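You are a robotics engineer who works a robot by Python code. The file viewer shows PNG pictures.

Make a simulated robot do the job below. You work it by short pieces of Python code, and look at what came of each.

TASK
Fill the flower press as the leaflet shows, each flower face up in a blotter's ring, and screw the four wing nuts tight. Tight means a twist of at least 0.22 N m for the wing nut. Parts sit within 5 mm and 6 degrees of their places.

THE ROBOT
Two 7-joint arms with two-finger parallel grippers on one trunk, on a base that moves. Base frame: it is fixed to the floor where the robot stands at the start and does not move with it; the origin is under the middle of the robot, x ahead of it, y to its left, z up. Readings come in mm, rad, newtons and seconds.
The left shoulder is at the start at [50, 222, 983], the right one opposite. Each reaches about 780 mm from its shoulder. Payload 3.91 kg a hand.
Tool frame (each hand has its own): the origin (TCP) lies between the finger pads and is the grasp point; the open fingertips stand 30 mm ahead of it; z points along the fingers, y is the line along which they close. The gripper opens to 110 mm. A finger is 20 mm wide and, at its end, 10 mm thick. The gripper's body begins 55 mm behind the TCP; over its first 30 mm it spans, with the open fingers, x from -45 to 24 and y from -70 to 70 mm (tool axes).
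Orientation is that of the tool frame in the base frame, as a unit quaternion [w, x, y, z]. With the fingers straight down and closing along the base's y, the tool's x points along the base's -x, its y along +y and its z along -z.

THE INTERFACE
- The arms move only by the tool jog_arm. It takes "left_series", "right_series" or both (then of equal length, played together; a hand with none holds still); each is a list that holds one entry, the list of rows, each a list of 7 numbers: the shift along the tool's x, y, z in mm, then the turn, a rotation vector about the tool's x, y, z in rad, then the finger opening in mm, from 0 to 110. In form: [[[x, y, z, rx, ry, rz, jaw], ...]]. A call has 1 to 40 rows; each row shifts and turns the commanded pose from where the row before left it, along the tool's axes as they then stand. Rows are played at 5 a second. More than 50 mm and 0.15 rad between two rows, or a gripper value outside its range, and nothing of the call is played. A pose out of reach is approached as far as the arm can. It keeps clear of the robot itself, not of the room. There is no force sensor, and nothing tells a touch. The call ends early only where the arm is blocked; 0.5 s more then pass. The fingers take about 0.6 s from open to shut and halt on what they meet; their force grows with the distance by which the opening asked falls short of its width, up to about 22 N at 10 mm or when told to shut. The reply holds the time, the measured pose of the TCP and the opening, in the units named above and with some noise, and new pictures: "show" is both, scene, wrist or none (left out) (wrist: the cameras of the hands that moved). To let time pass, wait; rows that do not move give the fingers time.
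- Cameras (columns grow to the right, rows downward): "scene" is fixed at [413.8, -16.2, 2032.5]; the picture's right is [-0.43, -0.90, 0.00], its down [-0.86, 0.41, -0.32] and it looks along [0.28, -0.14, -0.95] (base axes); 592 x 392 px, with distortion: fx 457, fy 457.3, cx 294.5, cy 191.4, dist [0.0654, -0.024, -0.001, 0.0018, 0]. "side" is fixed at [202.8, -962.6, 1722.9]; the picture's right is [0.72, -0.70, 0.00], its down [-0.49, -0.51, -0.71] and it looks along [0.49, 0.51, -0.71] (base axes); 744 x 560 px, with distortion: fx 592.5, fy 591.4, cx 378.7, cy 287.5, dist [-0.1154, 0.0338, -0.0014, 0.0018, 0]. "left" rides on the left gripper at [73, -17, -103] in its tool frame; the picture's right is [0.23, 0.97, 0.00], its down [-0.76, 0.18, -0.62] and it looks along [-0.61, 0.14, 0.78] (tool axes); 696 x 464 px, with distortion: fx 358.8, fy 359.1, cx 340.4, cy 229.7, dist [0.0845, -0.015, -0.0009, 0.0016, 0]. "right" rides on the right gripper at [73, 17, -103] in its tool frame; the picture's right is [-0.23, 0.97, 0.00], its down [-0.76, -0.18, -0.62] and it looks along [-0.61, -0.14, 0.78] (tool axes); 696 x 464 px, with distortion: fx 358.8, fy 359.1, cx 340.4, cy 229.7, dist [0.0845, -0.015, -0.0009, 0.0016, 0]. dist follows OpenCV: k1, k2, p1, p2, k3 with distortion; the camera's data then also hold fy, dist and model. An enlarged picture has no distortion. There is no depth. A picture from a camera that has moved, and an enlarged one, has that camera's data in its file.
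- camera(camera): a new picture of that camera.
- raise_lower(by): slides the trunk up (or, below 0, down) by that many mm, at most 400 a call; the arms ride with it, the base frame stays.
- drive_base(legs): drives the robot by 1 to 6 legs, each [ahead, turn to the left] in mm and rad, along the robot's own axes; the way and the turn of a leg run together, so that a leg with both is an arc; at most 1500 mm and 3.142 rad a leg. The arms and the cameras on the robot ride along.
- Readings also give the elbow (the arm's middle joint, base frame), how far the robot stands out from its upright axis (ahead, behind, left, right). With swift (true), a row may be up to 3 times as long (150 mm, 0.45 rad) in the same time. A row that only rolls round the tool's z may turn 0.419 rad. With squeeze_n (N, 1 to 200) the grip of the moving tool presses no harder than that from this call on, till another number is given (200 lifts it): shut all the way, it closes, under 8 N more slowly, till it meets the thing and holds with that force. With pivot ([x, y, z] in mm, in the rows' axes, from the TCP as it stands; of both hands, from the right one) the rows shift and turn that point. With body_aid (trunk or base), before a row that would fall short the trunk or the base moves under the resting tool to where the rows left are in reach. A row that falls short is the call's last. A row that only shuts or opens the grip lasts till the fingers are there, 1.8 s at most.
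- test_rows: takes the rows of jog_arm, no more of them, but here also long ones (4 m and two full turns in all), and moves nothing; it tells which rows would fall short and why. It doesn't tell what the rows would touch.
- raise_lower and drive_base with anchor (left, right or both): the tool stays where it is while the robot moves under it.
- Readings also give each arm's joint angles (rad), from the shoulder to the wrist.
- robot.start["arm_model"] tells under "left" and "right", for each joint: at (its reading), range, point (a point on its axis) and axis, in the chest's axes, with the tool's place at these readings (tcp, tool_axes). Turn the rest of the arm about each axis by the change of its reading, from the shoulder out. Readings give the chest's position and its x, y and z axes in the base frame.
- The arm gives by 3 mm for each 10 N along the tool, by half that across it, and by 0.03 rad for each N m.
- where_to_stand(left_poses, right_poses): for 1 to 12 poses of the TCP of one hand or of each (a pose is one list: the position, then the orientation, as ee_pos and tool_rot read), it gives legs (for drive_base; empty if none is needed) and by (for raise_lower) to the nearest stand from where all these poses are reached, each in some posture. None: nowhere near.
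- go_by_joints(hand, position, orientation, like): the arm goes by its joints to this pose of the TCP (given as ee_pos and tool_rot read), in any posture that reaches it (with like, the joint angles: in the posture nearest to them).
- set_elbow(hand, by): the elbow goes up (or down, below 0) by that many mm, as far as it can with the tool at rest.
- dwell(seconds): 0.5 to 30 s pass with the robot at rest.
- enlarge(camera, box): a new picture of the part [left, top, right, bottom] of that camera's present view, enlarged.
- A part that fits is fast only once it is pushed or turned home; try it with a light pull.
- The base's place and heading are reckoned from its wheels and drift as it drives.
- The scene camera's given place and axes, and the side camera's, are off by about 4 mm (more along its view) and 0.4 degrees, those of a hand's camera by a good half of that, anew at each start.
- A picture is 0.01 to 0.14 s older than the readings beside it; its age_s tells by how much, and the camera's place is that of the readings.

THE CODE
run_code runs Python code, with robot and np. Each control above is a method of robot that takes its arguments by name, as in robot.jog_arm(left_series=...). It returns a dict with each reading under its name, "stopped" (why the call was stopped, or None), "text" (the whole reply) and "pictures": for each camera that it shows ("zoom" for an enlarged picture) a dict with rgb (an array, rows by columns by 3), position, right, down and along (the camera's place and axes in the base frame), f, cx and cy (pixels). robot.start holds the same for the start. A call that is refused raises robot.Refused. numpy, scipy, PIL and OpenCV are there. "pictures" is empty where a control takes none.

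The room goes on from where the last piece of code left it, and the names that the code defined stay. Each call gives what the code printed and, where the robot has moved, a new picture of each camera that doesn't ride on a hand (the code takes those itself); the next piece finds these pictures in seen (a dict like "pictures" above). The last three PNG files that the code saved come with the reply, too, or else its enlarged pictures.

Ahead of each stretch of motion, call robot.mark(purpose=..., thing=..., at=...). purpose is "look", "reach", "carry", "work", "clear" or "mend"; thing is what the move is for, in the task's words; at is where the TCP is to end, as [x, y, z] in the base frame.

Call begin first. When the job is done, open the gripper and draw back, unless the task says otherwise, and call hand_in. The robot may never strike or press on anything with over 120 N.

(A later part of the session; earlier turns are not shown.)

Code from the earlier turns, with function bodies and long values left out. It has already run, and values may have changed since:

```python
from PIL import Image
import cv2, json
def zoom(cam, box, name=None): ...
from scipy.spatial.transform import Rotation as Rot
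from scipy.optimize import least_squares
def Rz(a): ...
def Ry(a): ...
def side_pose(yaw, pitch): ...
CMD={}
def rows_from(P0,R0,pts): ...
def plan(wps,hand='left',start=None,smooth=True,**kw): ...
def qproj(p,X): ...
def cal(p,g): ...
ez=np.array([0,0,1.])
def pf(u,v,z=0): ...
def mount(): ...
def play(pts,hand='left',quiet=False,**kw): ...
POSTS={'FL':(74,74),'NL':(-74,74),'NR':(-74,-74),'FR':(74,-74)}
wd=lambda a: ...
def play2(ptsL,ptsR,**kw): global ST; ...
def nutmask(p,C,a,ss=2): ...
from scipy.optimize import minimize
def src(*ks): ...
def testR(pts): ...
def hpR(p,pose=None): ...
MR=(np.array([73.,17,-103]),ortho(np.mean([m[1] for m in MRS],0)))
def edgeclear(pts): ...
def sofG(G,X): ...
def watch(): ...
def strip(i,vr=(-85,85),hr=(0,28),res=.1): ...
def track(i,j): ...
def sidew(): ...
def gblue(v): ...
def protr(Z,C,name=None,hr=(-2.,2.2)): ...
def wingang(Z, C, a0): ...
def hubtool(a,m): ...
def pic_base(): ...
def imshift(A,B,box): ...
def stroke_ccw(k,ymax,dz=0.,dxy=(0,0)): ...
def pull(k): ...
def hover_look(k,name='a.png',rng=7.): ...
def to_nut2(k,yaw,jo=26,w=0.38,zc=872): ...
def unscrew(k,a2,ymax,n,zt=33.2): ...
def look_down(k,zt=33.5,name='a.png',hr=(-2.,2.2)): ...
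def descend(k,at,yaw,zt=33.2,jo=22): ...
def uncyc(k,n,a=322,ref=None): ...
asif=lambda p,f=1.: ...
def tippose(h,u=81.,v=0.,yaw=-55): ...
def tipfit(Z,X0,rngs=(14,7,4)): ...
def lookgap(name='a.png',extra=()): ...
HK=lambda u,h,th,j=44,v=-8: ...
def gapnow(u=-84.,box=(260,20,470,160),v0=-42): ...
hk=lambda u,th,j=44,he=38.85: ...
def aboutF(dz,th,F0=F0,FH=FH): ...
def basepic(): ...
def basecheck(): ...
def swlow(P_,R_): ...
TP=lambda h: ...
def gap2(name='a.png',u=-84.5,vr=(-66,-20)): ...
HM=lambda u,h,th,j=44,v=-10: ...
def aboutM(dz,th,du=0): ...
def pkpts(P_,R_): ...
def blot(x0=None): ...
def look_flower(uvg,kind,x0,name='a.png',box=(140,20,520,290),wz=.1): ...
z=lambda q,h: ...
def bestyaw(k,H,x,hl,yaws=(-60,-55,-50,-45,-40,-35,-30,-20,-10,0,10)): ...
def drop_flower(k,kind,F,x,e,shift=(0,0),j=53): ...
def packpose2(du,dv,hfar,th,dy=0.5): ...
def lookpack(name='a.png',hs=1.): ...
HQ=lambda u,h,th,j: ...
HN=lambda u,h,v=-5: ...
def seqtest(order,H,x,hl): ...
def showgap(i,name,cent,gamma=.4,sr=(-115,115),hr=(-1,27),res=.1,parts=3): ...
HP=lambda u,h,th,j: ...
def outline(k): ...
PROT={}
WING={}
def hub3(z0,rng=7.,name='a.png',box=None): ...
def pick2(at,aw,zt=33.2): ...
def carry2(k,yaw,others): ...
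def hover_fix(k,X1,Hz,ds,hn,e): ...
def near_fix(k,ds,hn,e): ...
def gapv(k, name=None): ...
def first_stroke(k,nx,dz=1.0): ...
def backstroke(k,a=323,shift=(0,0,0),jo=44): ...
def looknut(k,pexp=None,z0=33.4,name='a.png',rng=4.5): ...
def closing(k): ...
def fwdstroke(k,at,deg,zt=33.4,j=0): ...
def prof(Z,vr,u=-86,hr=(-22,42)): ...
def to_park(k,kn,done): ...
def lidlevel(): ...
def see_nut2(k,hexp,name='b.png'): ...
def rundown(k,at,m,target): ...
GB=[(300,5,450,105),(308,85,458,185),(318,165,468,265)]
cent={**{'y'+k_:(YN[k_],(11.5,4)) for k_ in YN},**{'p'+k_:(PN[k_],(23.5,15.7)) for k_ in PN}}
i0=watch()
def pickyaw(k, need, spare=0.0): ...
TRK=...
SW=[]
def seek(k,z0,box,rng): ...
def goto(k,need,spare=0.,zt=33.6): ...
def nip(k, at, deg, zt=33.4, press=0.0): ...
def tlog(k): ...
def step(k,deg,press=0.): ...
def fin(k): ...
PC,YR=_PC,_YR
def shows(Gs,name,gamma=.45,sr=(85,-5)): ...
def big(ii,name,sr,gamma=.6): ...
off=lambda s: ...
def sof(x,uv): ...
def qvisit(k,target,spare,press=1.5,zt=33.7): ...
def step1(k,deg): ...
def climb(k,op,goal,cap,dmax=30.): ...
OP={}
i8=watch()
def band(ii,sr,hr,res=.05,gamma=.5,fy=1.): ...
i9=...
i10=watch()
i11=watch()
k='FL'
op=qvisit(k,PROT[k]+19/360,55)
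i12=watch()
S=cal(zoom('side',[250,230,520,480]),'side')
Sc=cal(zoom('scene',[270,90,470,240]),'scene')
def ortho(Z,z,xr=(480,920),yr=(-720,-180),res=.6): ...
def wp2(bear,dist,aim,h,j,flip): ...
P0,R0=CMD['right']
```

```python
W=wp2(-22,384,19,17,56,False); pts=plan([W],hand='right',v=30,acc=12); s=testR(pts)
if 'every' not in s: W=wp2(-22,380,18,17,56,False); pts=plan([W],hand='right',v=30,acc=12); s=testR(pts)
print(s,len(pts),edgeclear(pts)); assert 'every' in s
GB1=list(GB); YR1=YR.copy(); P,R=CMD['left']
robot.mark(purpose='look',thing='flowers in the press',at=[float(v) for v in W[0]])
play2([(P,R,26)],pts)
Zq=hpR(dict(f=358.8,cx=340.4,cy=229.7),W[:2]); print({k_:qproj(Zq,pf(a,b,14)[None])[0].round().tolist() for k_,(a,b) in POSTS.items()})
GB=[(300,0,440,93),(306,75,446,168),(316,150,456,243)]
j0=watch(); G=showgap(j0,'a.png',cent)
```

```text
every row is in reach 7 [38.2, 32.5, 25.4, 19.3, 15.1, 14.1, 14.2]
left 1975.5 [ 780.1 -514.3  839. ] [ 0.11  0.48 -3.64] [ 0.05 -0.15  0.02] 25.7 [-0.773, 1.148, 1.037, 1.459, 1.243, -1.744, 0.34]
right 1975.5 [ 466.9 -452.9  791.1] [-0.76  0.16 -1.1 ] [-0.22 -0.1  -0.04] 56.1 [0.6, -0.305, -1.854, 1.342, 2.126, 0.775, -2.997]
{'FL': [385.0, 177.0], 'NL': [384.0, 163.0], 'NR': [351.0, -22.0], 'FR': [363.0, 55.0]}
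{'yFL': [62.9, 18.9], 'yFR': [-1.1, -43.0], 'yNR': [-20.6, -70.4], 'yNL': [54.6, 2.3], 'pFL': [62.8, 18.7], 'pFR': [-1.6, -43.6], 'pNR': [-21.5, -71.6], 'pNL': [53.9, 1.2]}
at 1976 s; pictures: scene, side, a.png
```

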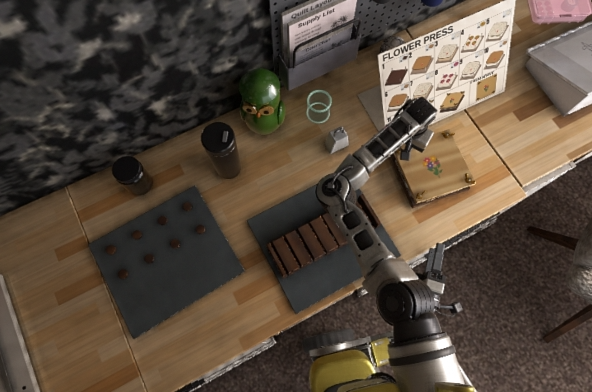

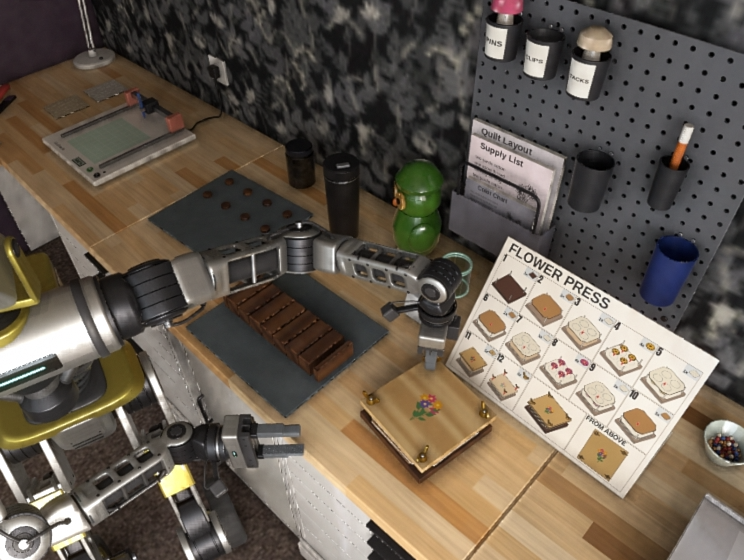

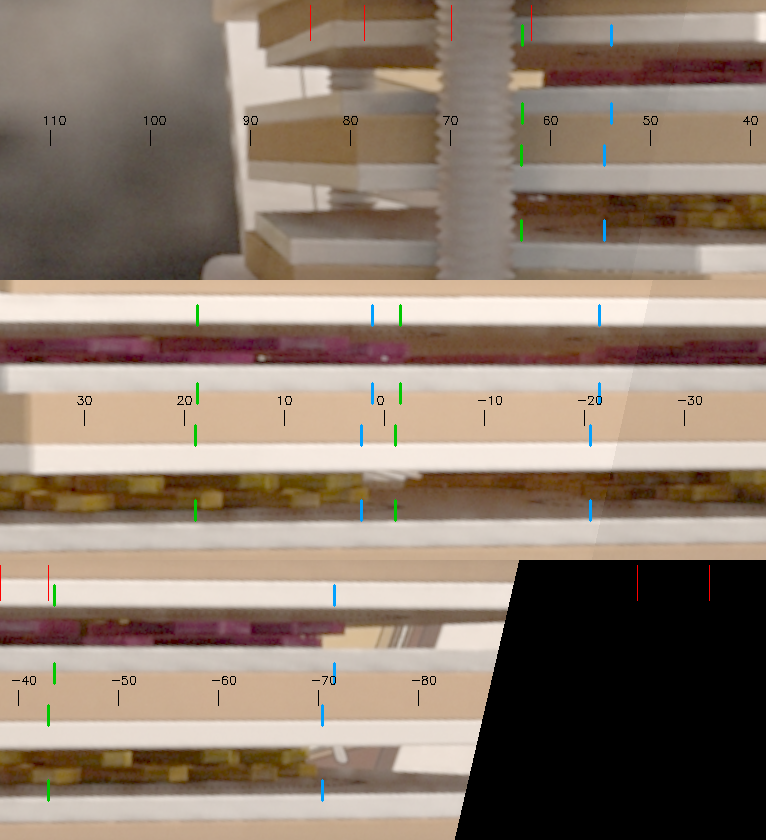

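```python
Image.fromarray(np.vstack([band([j0],(25,95),(14.5,25),res=.055),band([j0],(-30,40),(14.5,25),res=.055),band([j0],(25,95),(1.,10),res=.055),band([j0],(-30,40),(1.,10),res=.055)])).save('a.png')
def ispic(v): return isinstance(v,dict) and 'rgb' in v
o=[]
for n_,v_ in list(globals().items()):
    if ispic(v_): o.append((n_,v_['rgb'].shape[:2],np.round(v_['position']).astype(int).tolist()))
    elif isinstance(v_,(list,tuple)) and len(v_) and any(ispic(x) or (isinstance(x,(list,tuple)) and any(ispic(y) for y in x)) for x in v_[:50]): o.append((n_,'list',len(v_)))
    elif isinstance(v_,dict) and len(v_) and any(ispic(x) or (isinstance(x,(list,tuple)) and any(ispic(y) for y in x)) for x in v_.values()): o.append((n_,'dict',list(v_)[:10]))
print(o)
```

```text
[('seen', 'dict', ['scene', 'side']), ('S_base', (564, 744), [203, -963, 1723]), ('C_base', (393, 592), [414, -16, 2032]), ('S_rack', (564, 744), [203, -963, 1723]), ('C_rack', (393, 592), [414, -16, 2032]), ('S_fl', (564, 744), [203, -963, 1723]), ('C_fl', (393, 592), [414, -16, 2032]), ('L0', (464, 696), [667, -598, 935]), ('p', (460, 696), [167, -605, 825]), ('Sb', (564, 744), [203, -963, 1723]), ('Cb', (393, 592), [414, -16, 2032]), ('Sg', (564, 744), [203, -963, 1723]), ('S0', (560, 744), [203, -963, 1723]), ('Sk', (564, 744), [204, -965, 1723]), ('Ck', (393, 592), [418, -14, 2034]), ('L1', (464, 696), [379, -383, 1229]), ('L1a', (460, 696), [379, -383, 1229]), ('L1b', (460, 696), [379, -383, 1229]), ('L2', (464, 696), [413, -459, 1228]), ('L2a', (460, 696), [413, -459, 1228]), ('L2b', (460, 696), [413, -459, 1228]), ('L3', (464, 696), [632, -421, 1135]), ('L3a', (460, 696), [632, -421, 1135]), ('L3b', (460, 696), [632, -421, 1135]), ('S_r2', (564, 744), [203, -963, 1723]), ('OBS', 'list', 123), ('C_r2',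 (393, 592), [414, -16, 2032]), ('S0c', (560, 744), [204, -965, 1723]), ('C0c', (392, 592), [418, -14, 2034]), ('L4', (464, 696), [722, -130, 1070]), ('L4a', (460, 696), [722, -130, 1070]), ('L5', (464, 696), [721, -131, 1030]), ('L5a', (460, 696), [721, -131, 1030]), ('L6a', (460, 696), [755, -133, 1186]), ('L7', (464, 696), [494, -638, 935]), ('S7', (564, 744), [203, -963, 1723]), ('C7', (393, 592), [414, -16, 2032]), ('L8', (464, 696), [498, -636, 864]), ('S8', (564, 744), [203, -963, 1723]), ('C8', (393, 592), [414, -16, 2032]), ('S9', (564, 744), [203, -963, 1723]), ('C9', (393, 592), [414, -16, 2032]), ('La', (460, 696), [717, -50, 1064]), ('Sb1', (564, 744), [204, -965, 1723]), ('Cb1', (393, 592), [418, -14, 2034]), ('Rr', (464, 696), [340, -522, 804]), ('Lf', (464, 696), [688, -543, 1072]), ('Sf', (564, 744), [204, -965, 1723]), ('F1', (460, 696), [802, 193, 952]), ('Lr', (464, 696), [727, -629, 985]), ('Lz', (460, 696), [618, -573, 916]), ('Sz', (564, 744), [204, -965, 1723]), ('Cn', (393, 592), [414, -16, 2032]), ('Cz', (393, 592), [418, -14, 2034]), ('PZ', 'dict', [('side', 'FL'), ('side', 'NL'), ('side', 'NR'), ('side', 'FR'), ('scene', 'FL'), ('scene', 'NL'), ('scene', 'NR'), ('scene', 'FR')]), ('ob', 'list', 2), ('Sb2', (564, 744), [204, -965, 1723]), ('Cb2', (393, 592), [418, -14, 2034]), ('Sb3', (564, 744), [204, -965, 1723]), ('Cb3', (393, 592), [418, -14, 2034]), ('pL', (460, 696), [631, -421, 1134]), ('Cf2', (393, 592), [418, -15, 2031]), ('N1', (460, 696), [671, 309, 936]), ('N1c', (460, 696), [673, 308, 935]), ('Cc', (393, 592), [418, -14, 2034]), ('Rr1', (464, 696), [399, -382, 914]), ('Rr2', (464, 696), [495, -636, 825]), ('Rr3', (460, 696), [498, -634, 801]), ('Rr4', (464, 696), [376, -614, 824]), ('Sn', (564, 744), [206, -965, 1722]), ('N1b', (460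, 696), [671, 309, 936]), ('A1', (460, 696), [167, -605, 825]), ('A3', (460, 696), [167, -605, 825]), ('Fz', (460, 696), [671, 309, 936]), ('S', (564, 744), [204, -965, 1723]), ('Hz', (460, 696), [780, -733, 974]), ('zr', (460, 696), [167, -605, 826]), ('H2', (464, 696), [654, -441, 955]), ('zs', (460, 696), [651, -440, 955]), ('Hn', (460, 696), [688, -543, 1073]), ('pr2', (464, 696), [287, -597, 827]), ('B0', (460, 696), [167, -605, 825]), ('Hh2', (460, 696), [760, -749, 983]), ('ZR0', (460, 696), [168, -605, 825]), ('A0', (460, 696), [167, -605, 825]), ('B1', (460, 696), [167, -605, 825]), ('A2', (460, 696), [167, -605, 825]), ('B2', (460, 696), [167, -605, 825]), ('Sx', (564, 744), [204, -965, 1723]), ('B3', (460, 696), [167, -605, 825]), ('A4', (460, 696), [168, -605, 826]), ('B4', (460, 696), [168, -605, 825]), ('A5', (460, 696), [167, -605, 826]), ('B5', (460, 696), [167, -605, 826]), ('A6', (460, 696), [167, -605, 825]), ('B6', (460, 696), [167, -605, 825]), ('S1', (564, 744), [204, -965, 1723]), ('fr', (460, 696), [167, -605, 825]), ('Cs_', (393, 592), [418, -14, 2034]), ('Z', (460, 696), [339, -569, 799]), ('pl', (464, 696), [614, -571, 918]), ('S2', (564, 744), [204, -965, 1723]), ('Sg_', (564, 744), [204, -965, 1723]), ('Cg_', (393, 592), [418, -14, 2034]), ('Sk_', (564, 744), [204, -965, 1723]), ('Ck_', (393, 592), [418, -14, 2034]), ('Sraw', (564, 744), [204, -965, 1723]), ('Z1', (460, 696), [419, -357, 808]), ('Z2', (460, 696), [419, -357, 808]), ('Sl', (564, 744), [204, -965, 1723]), ('Z3', (460, 696), [415, -373, 770]), ('LZ0', 'dict', ['FL', 'NL', 'NR', 'FR']), ('LW0', (460, 696), [685, -548, 1073]), ('LW', (460, 696), [685, -549, 1072]), ('Ls', 'list', 4), ('R0_', (464, 696), [343, -571, 802]), ('LZ', 'dict', ['FL', 'NL', 'NR', 'FR']), ('RZ', 'dict', ['FL',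 'NL', 'NR', 'FR']), ('Zp', (460, 696), [790, -533, 887]), ('e_', 'list', 8), ('SW', 'list', 6), ('HZ', 'list', 28), ('Zs', 'list', 2), ('Hz_', (460, 696), [601, -581, 958]), ('m2', 'dict', ['h', 'h0', 'side', 'r', 'e', 'C', 'Z']), ('ZR', (460, 696), [337, -522, 776]), ('LZa', 'dict', ['FR', 'NR', 'FL']), ('ZL', (460, 696), [454, -642, 815]), ('Zf', (464, 696), [484, -645, 829]), ('Lq', (460, 696), [685, -549, 1072]), ('LZb', 'dict', ['FL', 'NL', 'NR', 'FR']), ('z_', (460, 696), [339, -569, 799]), ('R1_', (464, 696), [342, -570, 802]), ('Z_', (460, 696), [741, -590, 946]), ('Sc', (393, 592), [418, -14, 2034])]
at 1976 s; pictures: a.png
```

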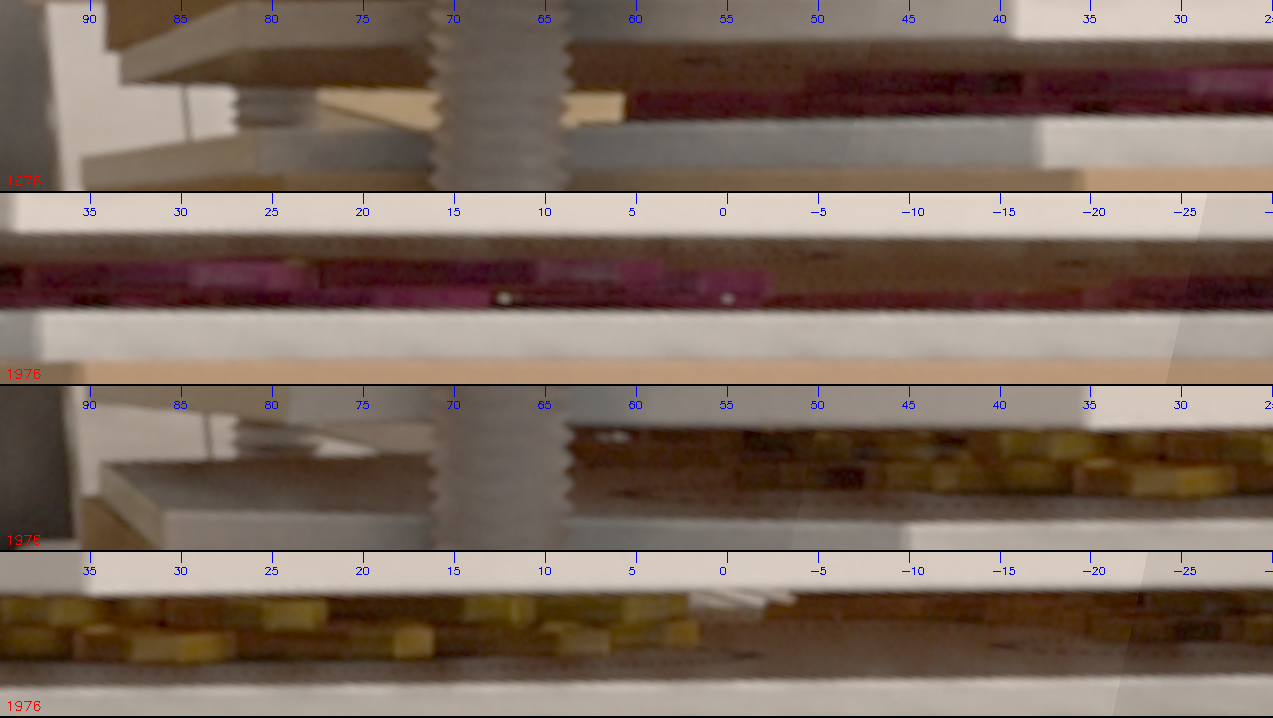

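```python
W=wp2(-19,384,21,16,56,False); pts=plan([W],hand='right',v=14,acc=8); s=testR(pts); print(s,len(pts),W[0],edgeclear(pts)); assert 'every' in s
robot.mark(purpose='look',thing='flowers in the press',at=[float(v) for v in W[0]])
play(pts,hand='right'); GB=[(300,0,440,93),(306,80,446,173),(316,160,456,253)]
j1=watch(); G=showgap(j1,'a.png',cent)
Image.fromarray(np.vstack([band([j1],(25,95),(14.5,25),res=.055),band([j1],(-30,40),(14.5,25),res=.055),band([j1],(-97,-27),(14.5,25),res=.055),band([j1],(25,95),(1.,10),res=.055),band([j1],(-30,40),(1.,10),res=.055),band([j1],(-97,-27),(1.,10),res=.055)])).save('b.png')
```

```text
every row is in reach 3 [ 460.82 -469.7   791.2 ] [13.9, 13.8, 14.2]
t=1976.6 P [ 461.4 -469.9  790.7] dP [ 0.58 -0.2  -0.5 ] dR [-0.11 -0.14  0.09] jaw 56.1 q [ 0.64 -0.28 -1.83  1.33  2.12  0.72 -2.95] elb [  30. -338.  842.] chest z 1067.4
{'yFL': [61.3, 17.5], 'yFR': [-3.2, -45.2], 'yNR': [-19.4, -69.5], 'yNL': [56.8, 4.6], 'pFL': [61.2, 17.4], 'pFR': [-3.6, -45.8], 'pNR': [-20.2, -70.6], 'pNL': [56.2, 3.7]}
at 1977 s; pictures: scene, side, a.png, b.png
```

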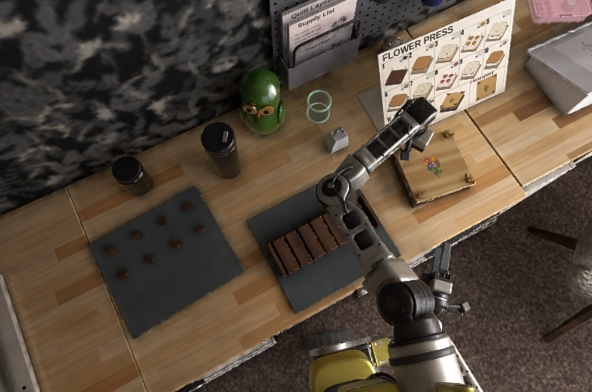

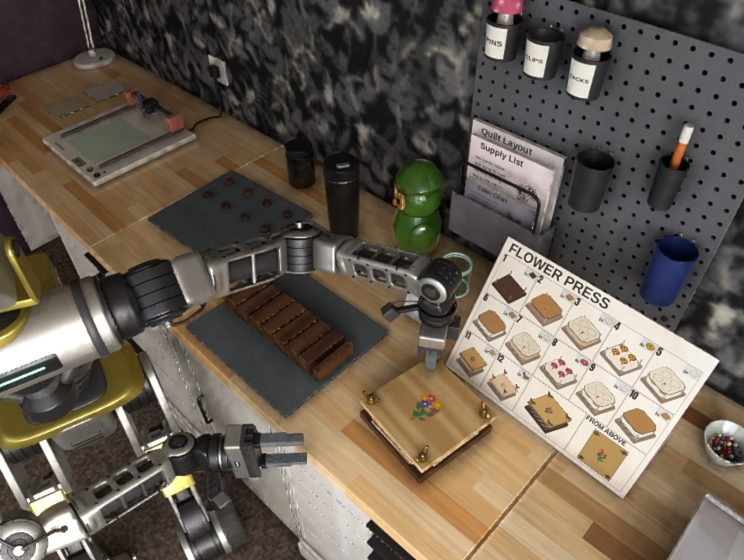

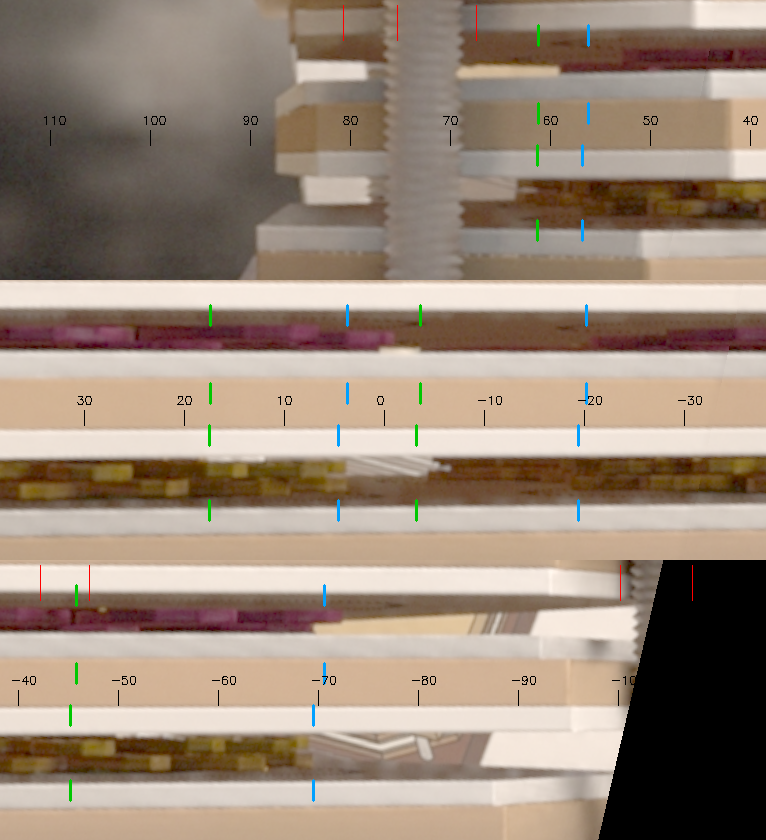

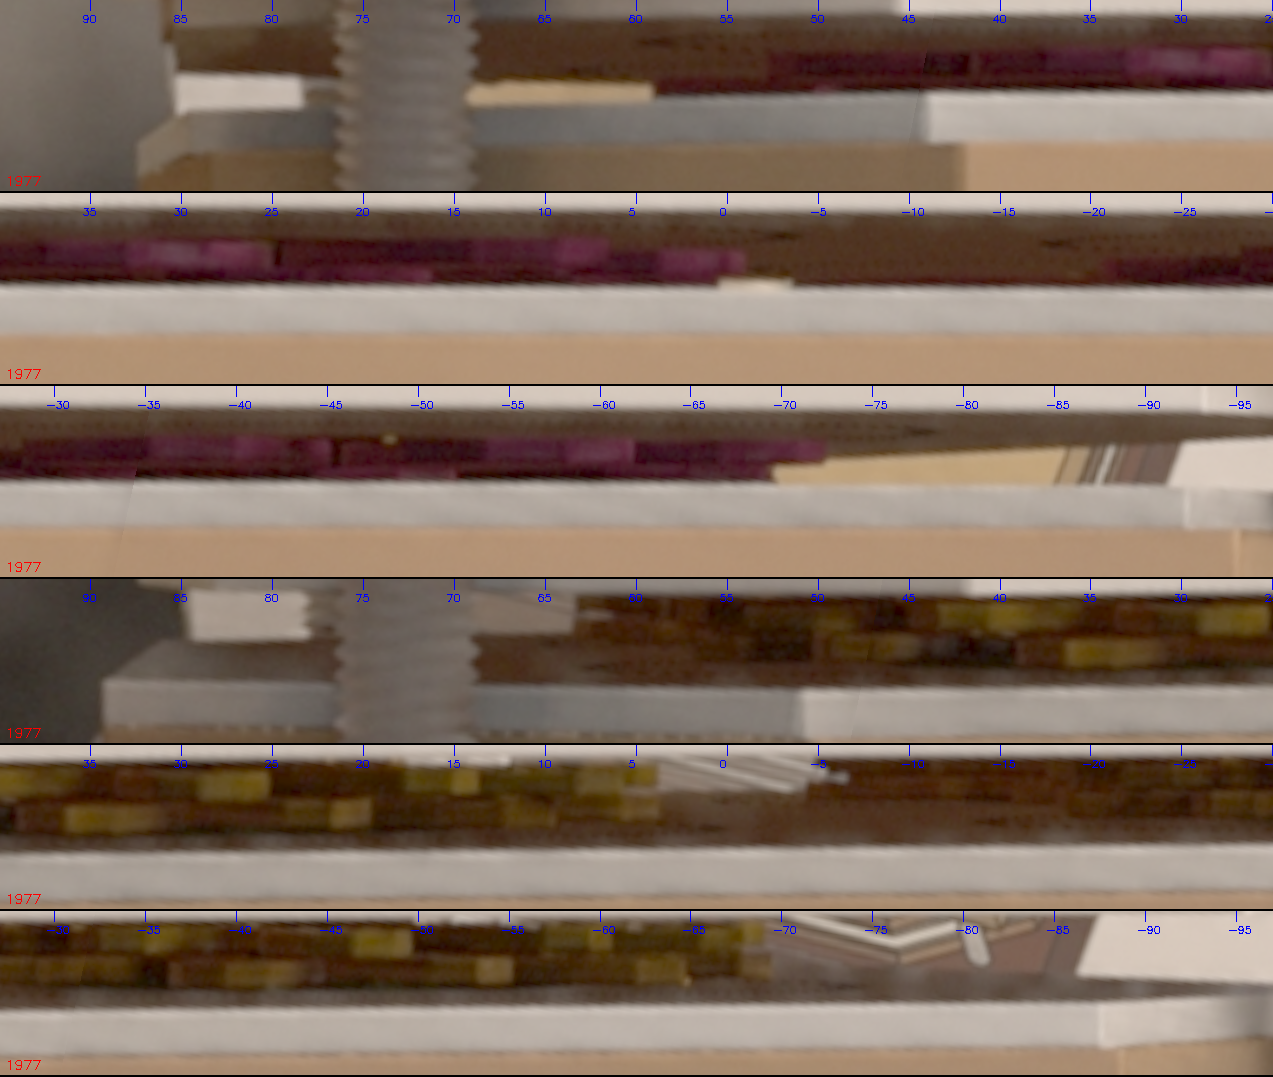

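```python
Image.fromarray(np.vstack([band([i12],(45,115),(14,29),res=.055),band([i12],(-20,50),(14.5,23),res=.055),band([i12],(-95,-25),(14,29),res=.055),band([i12],(45,115),(-3,12),res=.055),band([i12],(-95,-25),(-3,12),res=.055)])).save('a.png')
Image.fromarray(np.vstack([band([j1],(35,95),(-4,31),res=.06),band([j1],(-110,-50),(-4,31),res=.06)])).save('b.png')
```

```text
at 1977 s; pictures: a.png, b.png
```

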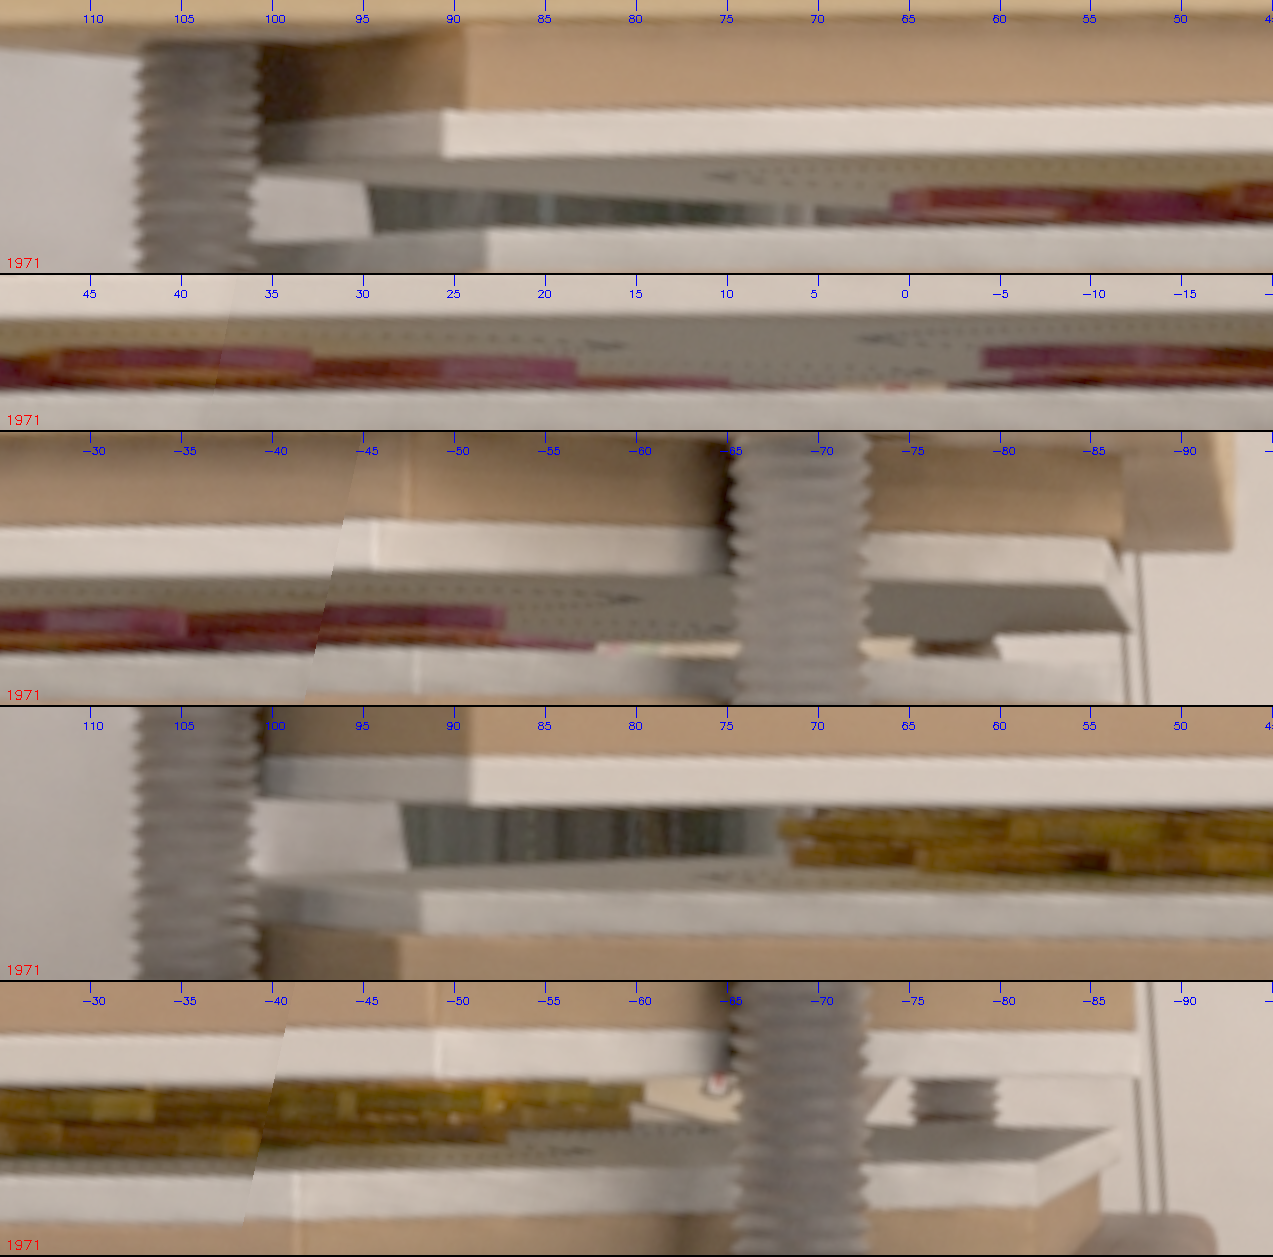

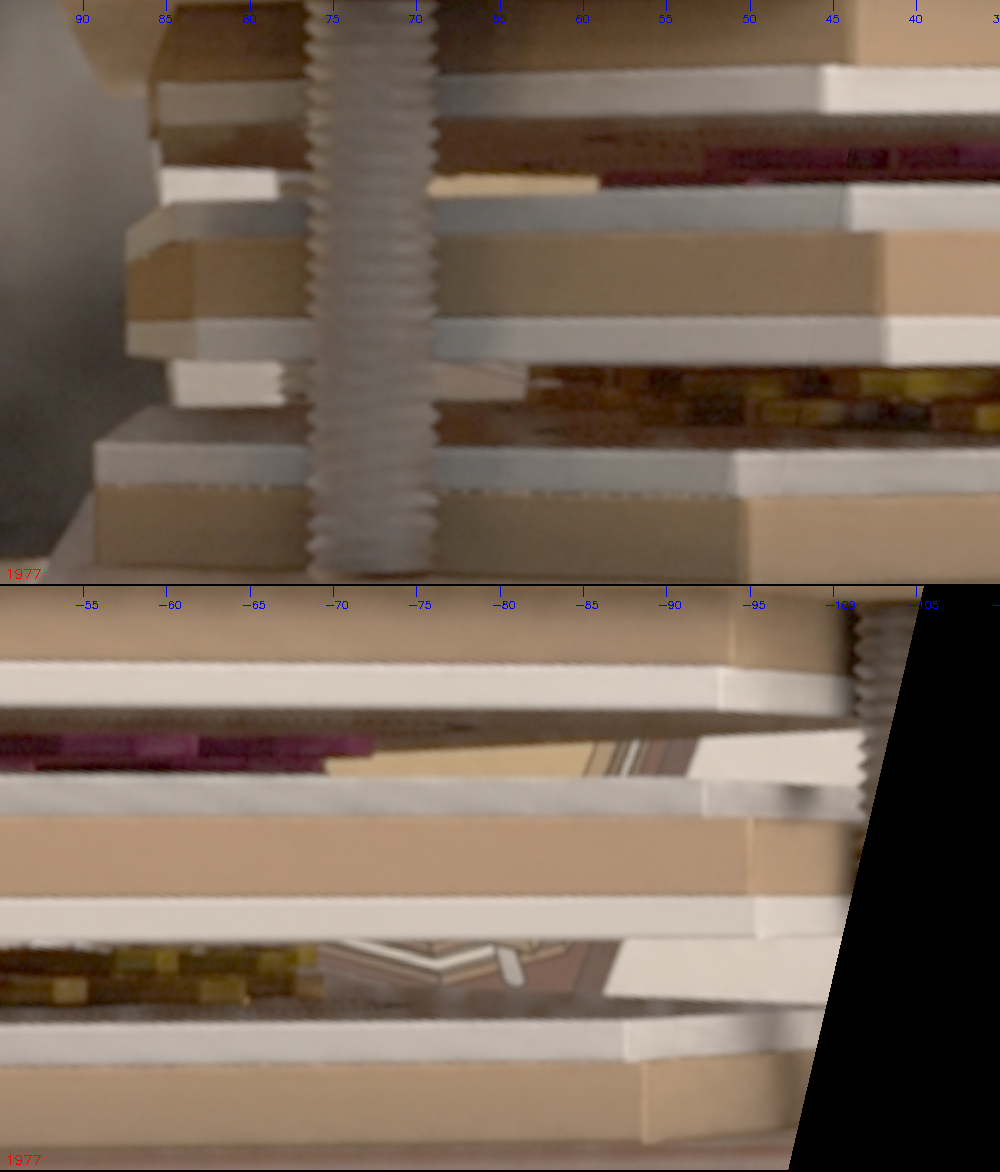

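```python
GV={n_:strip(i_,(-1,1),(0,1),res=.5) for n_,i_ in(('A',i12),('B',j1),('C',j0))}
def sedge(v,x,uv,r=0.):
    q=Rz(x[2])[:2,:2]@np.array(uv,float)+x[:2]; X=pf(q[0],q[1],0); G=GV[v]; w=(X-G['o'])*[1,1,0]; nn=np.cross(ez,w/np.linalg.norm(w)); return sofG(G,X+nn*r)
PO={'A':[('NL',0,104.2),('NR',0,-69.0),('FR',0,-77.5)],'B':[('NL',0,72.6),('FL',2.75,78.2),('NR',2.85,-101.5)],'C':[('NL',0,67.4),('FL',0,79.75)]}; XV={}
for v,ob_ in PO.items():
    s=least_squares(lambda x:np.r_[[(sedge(v,x,POSTS[q],r)-o_)/.15 for q,r,o_ in ob_],x/[2,3,3]],np.zeros(3)); XV[v]=s.x; print(v,s.x.round(2),(s.fun[:len(ob_)]*.15).round(2))
FO={'yFL':[('A',-1,6.9),('B',1,63.3)],'yNL':[('A',1,72.0),('A',-1,21.3),('B',-1,3.6),('C',-1,1.6)],'yNR':[('A',1,.1),('A',-1,-53.0),('B',-1,-69.4),('B',1,-18.8),('C',-1,-69.5)],'yFR':[('A',-1,-60.3),('B',1,-4.6),('C',1,-3.3)],
    'pNL':[('A',1,68.0),('A',-1,18.2),('B',1,52.7),('B',-1,-1.0),('C',1,50.6),('C',-1,-2.5)],'pNR':[('A',1,-2.2),('A',-1,-52.8),('B',1,-20.5),('B',-1,-72.4),('C',1,-21.2),('C',-1,-72.6)],'pFL':[('A',-1,4.0),('B',1,59.0),('C',1,60.6)],'pFR':[('A',-1,-57.7),('B',1,-3.6)]}
FE={}
for q,ob_ in FO.items():
    c0=np.sign(POSTS[q[1:]])*35.; r0=22.9 if q[0]=='y' else 22.7
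    s=least_squares(lambda y:np.r_[[(sedge(v,XV[v],c0+y[:2],sg*(r0+y[2]))-o_)/(.4 if q[0]=='y' else .8) for v,sg,o_ in ob_],y[2]/.4],np.zeros(3)); cov=np.linalg.inv(s.jac.T@s.jac); FE[q]=s.x[:2]
    print(q,'off',s.x[:2].round(1),'=',np.linalg.norm(s.x[:2]).round(1),'sd',np.sqrt(np.diag(cov))[:2].round(1),'R',round(r0+s.x[2],1),'res',(s.fun[:-1]*(.4 if q[0]=='y' else .8)).round(1))
a_,b_,c_,d_,e_,f_=(-85,56),(-85,-56),(-56,-85),(56,-85),(-56,85),(56,85)
SO={'low card':[('A',a_,92.9),('A',b_,-41.3),('A',c_,-81.9),('A',d_,-85.5),('B',a_,50.1),('B',b_,-88.6),('B',e_,89.2)],
 'low blotter':[('A',a_,91.8),('A',b_,-41.3),('A',c_,-82.0),('A',d_,-86.5),('B',a_,50.8),('B',b_,-87.6),('B',e_,89.2),('B',f_,85.8)],
 'mid blotter 1':[('A',a_,89.1),('A',b_,-49.1),('A',c_,-87.6),('B',a_,41.7),('B',b_,-95.3),('B',e_,83.2),('B',f_,87.3)],
 'mid card':[('A',a_,89.1),('A',b_,-48.9),('A',c_,-87.4),('B',a_,42.0),('B',b_,-95.0),('B',e_,83.3),('B',f_,87.4)],
 'mid blotter 2':[('A',a_,88.2),('A',b_,-47.9),('A',c_,-86.3),('B',a_,44.0),('B',b_,-92.3),('B',e_,84.6),('B',f_,87.3)],
 'top blotter':[('A',a_,90.6),('A',b_,-45.6),('A',c_,-85.6),('A',d_,-87.2),('B',a_,45.7),('B',b_,-93.2),('B',e_,85.5),('B',f_,85.4)],
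 'top card':[('A',a_,89.3),('A',b_,-47.4),('A',c_,-86.8),('B',a_,44.0),('B',b_,-94.0),('B',e_,85.5),('B',f_,86.1)]}
SE={}
for q,ob_ in SO.items():
    s=least_squares(lambda y:[sedge(v,XV[v],Rz(y[2])[:2,:2]@np.array(c,float)+y[:2])-o_ for v,c,o_ in ob_],np.zeros(3)); SE[q]=s.x; print(q,s.x.round(2),'|',np.linalg.norm(s.x[:2]).round(1),'res',s.fun.round(1))
for q in FE:
    y=SE['low blotter' if q[0]=='y' else 'mid blotter 2']; c0=np.sign(POSTS[q[1:]])*35.; ring=Rz(y[2])[:2,:2]@c0+y[:2]; print(q,'from its ring',(c0+FE[q]-ring).round(1),np.linalg.norm(c0+FE[q]-ring).round(1))
```

```text
A [ 1.45  1.17 -0.9 ] [ 0.02 -0.01 -0.01]
B [-2.08 -0.77 -1.34] [-0.01 -0.    0.02]
C [-0.01 -0.38 -1.08] [-0.  0.]
yFL off [-0.7  3.9] = 4.0 sd [3.3 0.5] R 22.9 res [-0.  0.]
yNL off [0.1 0.6] = 0.6 sd [0.8 0.2] R 23.4 res [-0.2  0.3 -0.2  0.1]
yNR off [1.5 1.6] = 2.2 sd [0.6 0.2] R 23.5 res [-0.4  0.4 -0.3  0.1  0.1]
yFR off [-4.   0.1] = 4.0 sd [2.8 0.4] R 23.1 res [ 0.1 -0.8  0.7]
pNL off [-0.3 -2.9] = 3.0 sd [1.2 0.3] R 23.2 res [ 0.2  0.1 -0.7  0.6 -0.4  0.4]
pNR off [-1.5  0.2] = 1.5 sd [1.2 0.4] R 23.1 res [ 0.8 -0.5 -0.9  0.5 -0.7  0.8]
pFL off [-4.1 -0.4] = 4.2 sd [3.9 0.5] R 22.7 res [ 0.  -0.2  0.2]
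pFR off [-3.3  2.3] = 4.0 sd [4.7 0.7] R 22.7 res [-0.  0.]
low card [ 0.17  1.71 -0.11] | 1.7 res [ 0.  -0.3  0.  -0.   0.3 -0.1  0.1]
low blotter [ 2.1   1.06 -0.74] | 2.4 res [ 0.  -0.2  0.1 -0.2  0.2 -0.1 -0.   0.2]
mid blotter 1 [-2.35 -0.57  2.3 ] | 2.4 res [-0.  -0.1 -0.   0.1 -0.1  0.1  0. ]
mid card [-2.08 -0.46  2.26] | 2.1 res [-0.  -0.2 -0.1  0.1 -0.1  0.2 -0. ]
mid blotter 2 [ 1.23 -0.04  1.78] | 1.2 res [ 0.1 -0.1 -0.1  0.1 -0.   0.1  0. ]
top blotter [-1.69 -0.74  0.44] | 1.8 res [ 0.1 -0.1  0.  -0.1  0.   0.   0.   0.1]
top card [-1.22 -0.72  1.21] | 1.4 res [ 0.2  0.   0.3  0.1  0.2 -0.9  0.1]
yFL from its ring [-3.2  3.3] 4.7
yNL from its ring [-2.4 -0.9] 2.6
yNR from its ring [-0.1  0.1] 0.2
yFR from its ring [-5.6 -0.6] 5.6
pNL from its ring [-0.5 -1.8] 1.8
pNR from its ring [-3.8  1.3] 4.0
pFL from its ring [-4.3 -1.4] 4.5
pFR from its ring [-5.6  1.3] 5.7
at 1977 s; pictures: none, as the robot has not moved
```

```python
out=[]
for nm in('LZ0','LZ','LZa','LZb'):
    D=globals()[nm]; row=[]
    for q in('FL','NL','NR','FR'):
        im=cv2.resize(D[q]['rgb'],(348,230),interpolation=cv2.INTER_AREA) if q in D else np.zeros((230,348,3),np.uint8)
        im=np.ascontiguousarray(im); cv2.putText(im,nm+' '+q+' '+(str(np.round(D[q]['position']).astype(int).tolist()) if q in D else ''),(4,14),0,.42,(0,0,255),1); row.append(im)
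    out.append(np.hstack(row))
Image.fromarray(np.vstack(out)).save('a.png')
row=[np.ascontiguousarray(cv2.resize(globals()[nm]['rgb'],(464,307),interpolation=cv2.INTER_AREA)) for nm in('LW0','LW','Lq','Lf','Hn','Lr')]
Image.fromarray(np.vstack([np.hstack(row[:3]),np.hstack(row[3:])])).save('b.png')
```

```text
at 1977 s; pictures: a.png, b.png
```

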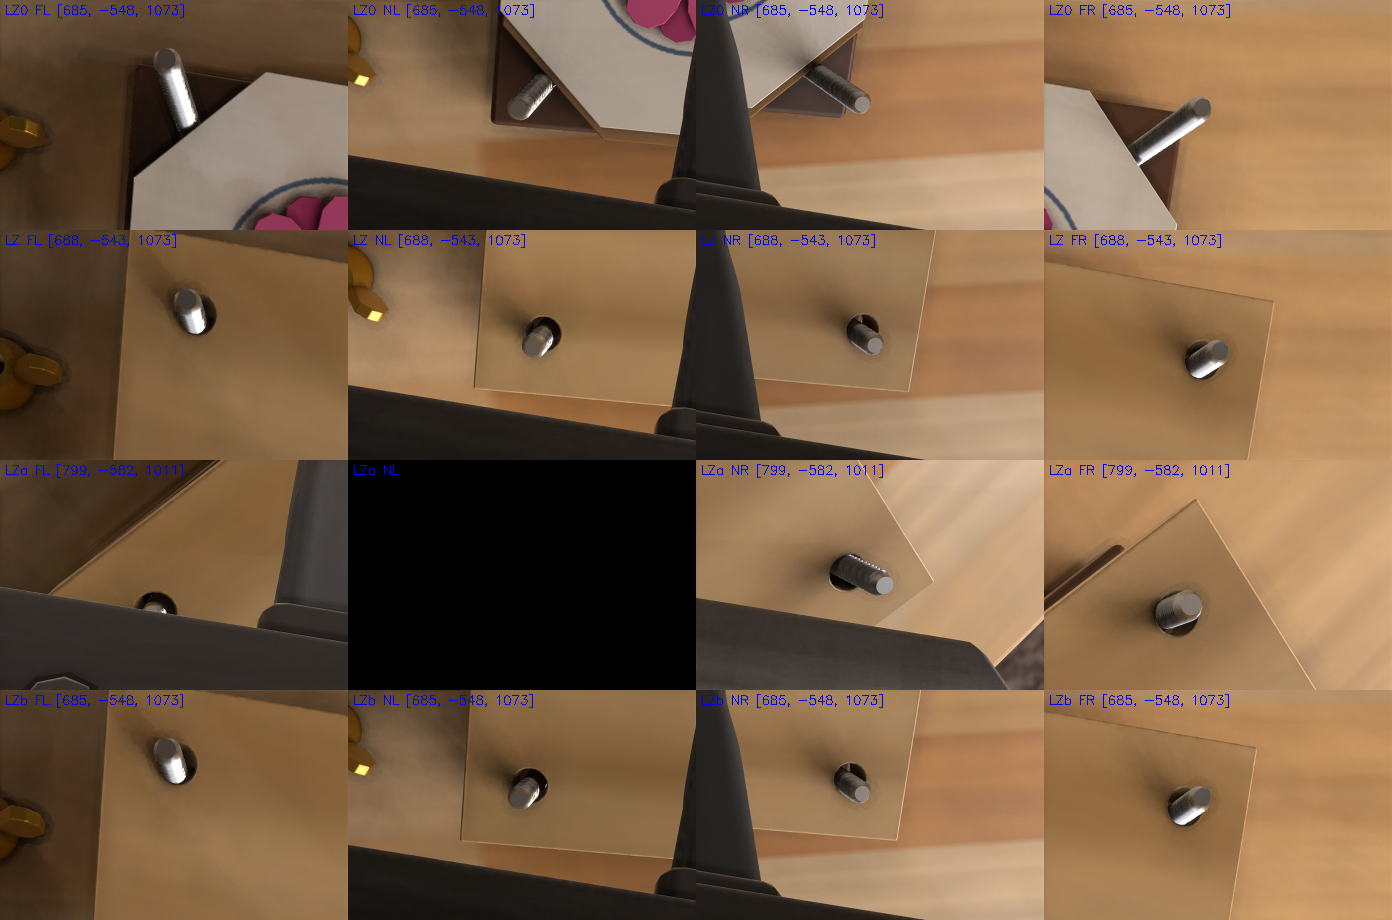

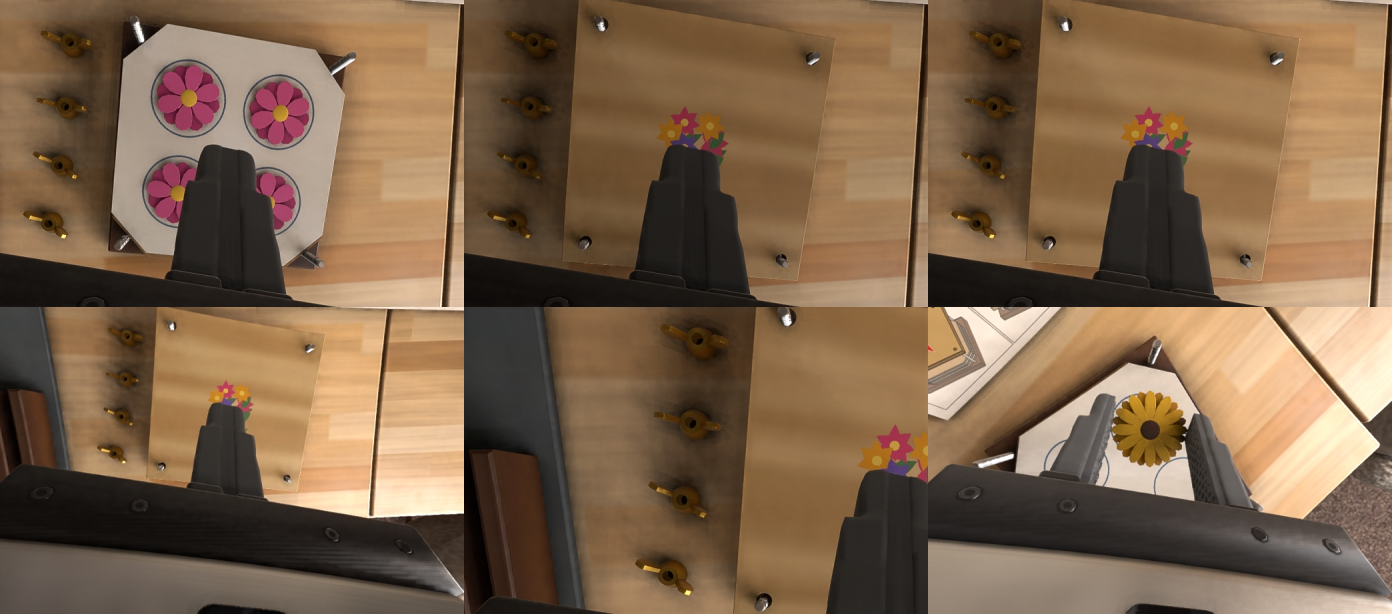

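```python
RB_=np.array([[0,0,1.],[0,1,0],[-1,0,0]])
def lowcam(cam,heading,pitch,j=16,hand='right'):
    R_=Rz(heading)@Ry(pitch)@RB_; t=MR[0] if hand=='right' else mount()[0]; return np.array(cam,float)-R_@t,R_,j
def q4(R_): x,y,z,w=Rot.from_matrix(R_).as_quat(); return [float(w),float(x),float(y),float(z)]
for cam,hd,pt in [((450,-335,772),-22,14),((450,-335,772),-12,16),((452,-300,772),-20,16),((452,-300,772),-30,16),((455,-270,772),-25,16),((450,-360,772),-15,14)]:
    W=lowcam(cam,hd,pt); Zq=hpR(dict(f=358.8,cx=340.4,cy=229.7),W[:2])
    t_=robot.test_rows(right_series=[rows_from(*CMD['right'],[W])])['text']
    print(cam,hd,pt,W[0].round(0),edgeclear([W]),{k_:qproj(Zq,pf(a,b,6)[None])[0].round().tolist() for k_,(a,b) in POSTS.items()},'\n    ',t_[:420])
sidew()
for t_,Z,Wg in SW[-4:]:
    o={}
    for kk in('NL','FR','NR'):
        C=pf(*POSTS[kk],48.5); im=Z['rgb'].astype(float); f=np.clip((0.3-im[...,2]/(im[...,0]+1))/0.14+.5,0,1); uv=qproj(Z,C[None])[0]; yy,xx=np.mgrid[:f.shape[0],:f.shape[1]]; w=np.hypot(xx-uv[0],yy-uv[1])<60; a0=Wg[kk]
        s=minimize(lambda x:(((nutmask(Z,C+[x[0],x[1],0],x[2],1)-f)**2)*w).sum(),[0,0,a0],method='Nelder-Mead',options=dict(initial_simplex=np.array([[0,0,a0],[1.5,0,a0],[0,1.5,a0],[0,0,a0+6]]),xatol=.03,fatol=.2)); o[kk]=(s.x.round(1).tolist(),round(float(a0),1),round(s.fun))
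    print(t_,o)
```

```text
(450, -335, 772) -22 14 [ 553. -395.  818.] [22.4] {'FL': [313.0, 67.0], 'NL': [218.0, 85.0], 'NR': [67.0, 125.0], 'FR': [194.0, 97.0]} 
     right hand would fall short: row 1 (row 1: the arm would meet the robot's body; short by 69.0 mm and 0.89 rad; no clear posture reaches the last pose from here; with body_aid the robot looks for a place from which the rows are in reach)
(450, -335, 772) -12 16 [ 563. -376.  814.] [26.6] {'FL': [250.0, 97.0], 'NL': [150.0, 115.0], 'NR': [-30.0, 160.0], 'FR': [124.0, 128.0]} 
     right hand would fall short: row 1 (row 1: the arm would meet the robot's body; short by 78.0 mm and 0.873 rad; no clear posture reaches the last pose from here; with body_aid the robot looks for a place from which the rows are in reach)
(452, -300, 772) -20 16 [ 558. -357.  814.] [20.1] {'FL': [272.0, 92.0], 'NL': [168.0, 112.0], 'NR': [29.0, 148.0], 'FR': [163.0, 119.0]} 
     right hand would fall short: row 1 (row 1: the arm would meet the robot's body; short by 101.0 mm and 1.047 rad; no clear posture reaches the last pose from here; with body_aid the robot looks for a place from which the rows are in reach)
(452, -300, 772) -30 16 [ 547. -374.  814.] [17.1] {'FL': [339.0, 76.0], 'NL': [239.0, 96.0], 'NR': [120.0, 127.0], 'FR': [234.0, 102.0]} 
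     right hand would fall short: row 1 (row 1: the arm would meet the robot's body; short by 92.0 mm and 1.1 rad; no clear posture reaches the last pose from here; with body_aid the robot looks for a place from which the rows are in reach)
(455, -270, 772) -25 16 [ 556. -336.  814.] [14.1] {'FL': [281.0, 90.0], 'NL': [173.0, 112.0], 'NR': [57.0, 142.0], 'FR': [181.0, 115.0]} 
     right hand would fall short: row 1 (row 1: the arm would meet the robot's body; short by 129.0 mm and 1.222 rad; no clear posture reaches the last pose from here; with body_aid the robot looks for a place from which the rows are in reach)
(450, -360, 772) -15 14 [ 559. -407.  818.] [26.0] {'FL': [289.0, 72.0], 'NL': [200.0, 88.0], 'NR': [18.0, 135.0], 'FR': [159.0, 105.0]} 
     right hand would fall short: row 1 (row 1: the arm would meet the robot's body; short by 62.0 mm and 0.803 rad; no clear posture reaches the last pose from here; with body_aid the robot looks for a place from which the rows are in reach)
1946.9 {'NL': ([0.0, 1.4, 117.4], 115.7, 431), 'FR': ([-2.1, -0.6, 90.1], 88.9, 399), 'NR': ([-1.9, 1.2, 24.1], 23.3, 565)}
1965.4 {'NL': ([0.1, 1.3, 101.4], 101.1, 389), 'FR': ([-1.9, -0.6, 53.0], 56.7, 494), 'NR': ([-7.4, 2.8, 38.3], 10.0, 1591)}
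1971.3 {'NL': ([0.5, 1.7, 100.4], 101.1, 401), 'FR': ([-2.3, -0.9, 53.2], 56.7, 475), 'NR': ([-2.2, 1.6, 13.0], 10.0, 526)}
1976.6 {'NL': ([0.7, 1.8, 100.7], 101.1, 407), 'FR': ([-2.4, -1.0, 53.3], 56.7, 474), 'NR': ([-2.3, 1.7, 13.3], 10.0, 537)}
at 1977 s; pictures: scene, side, 2913_zoom.png
```

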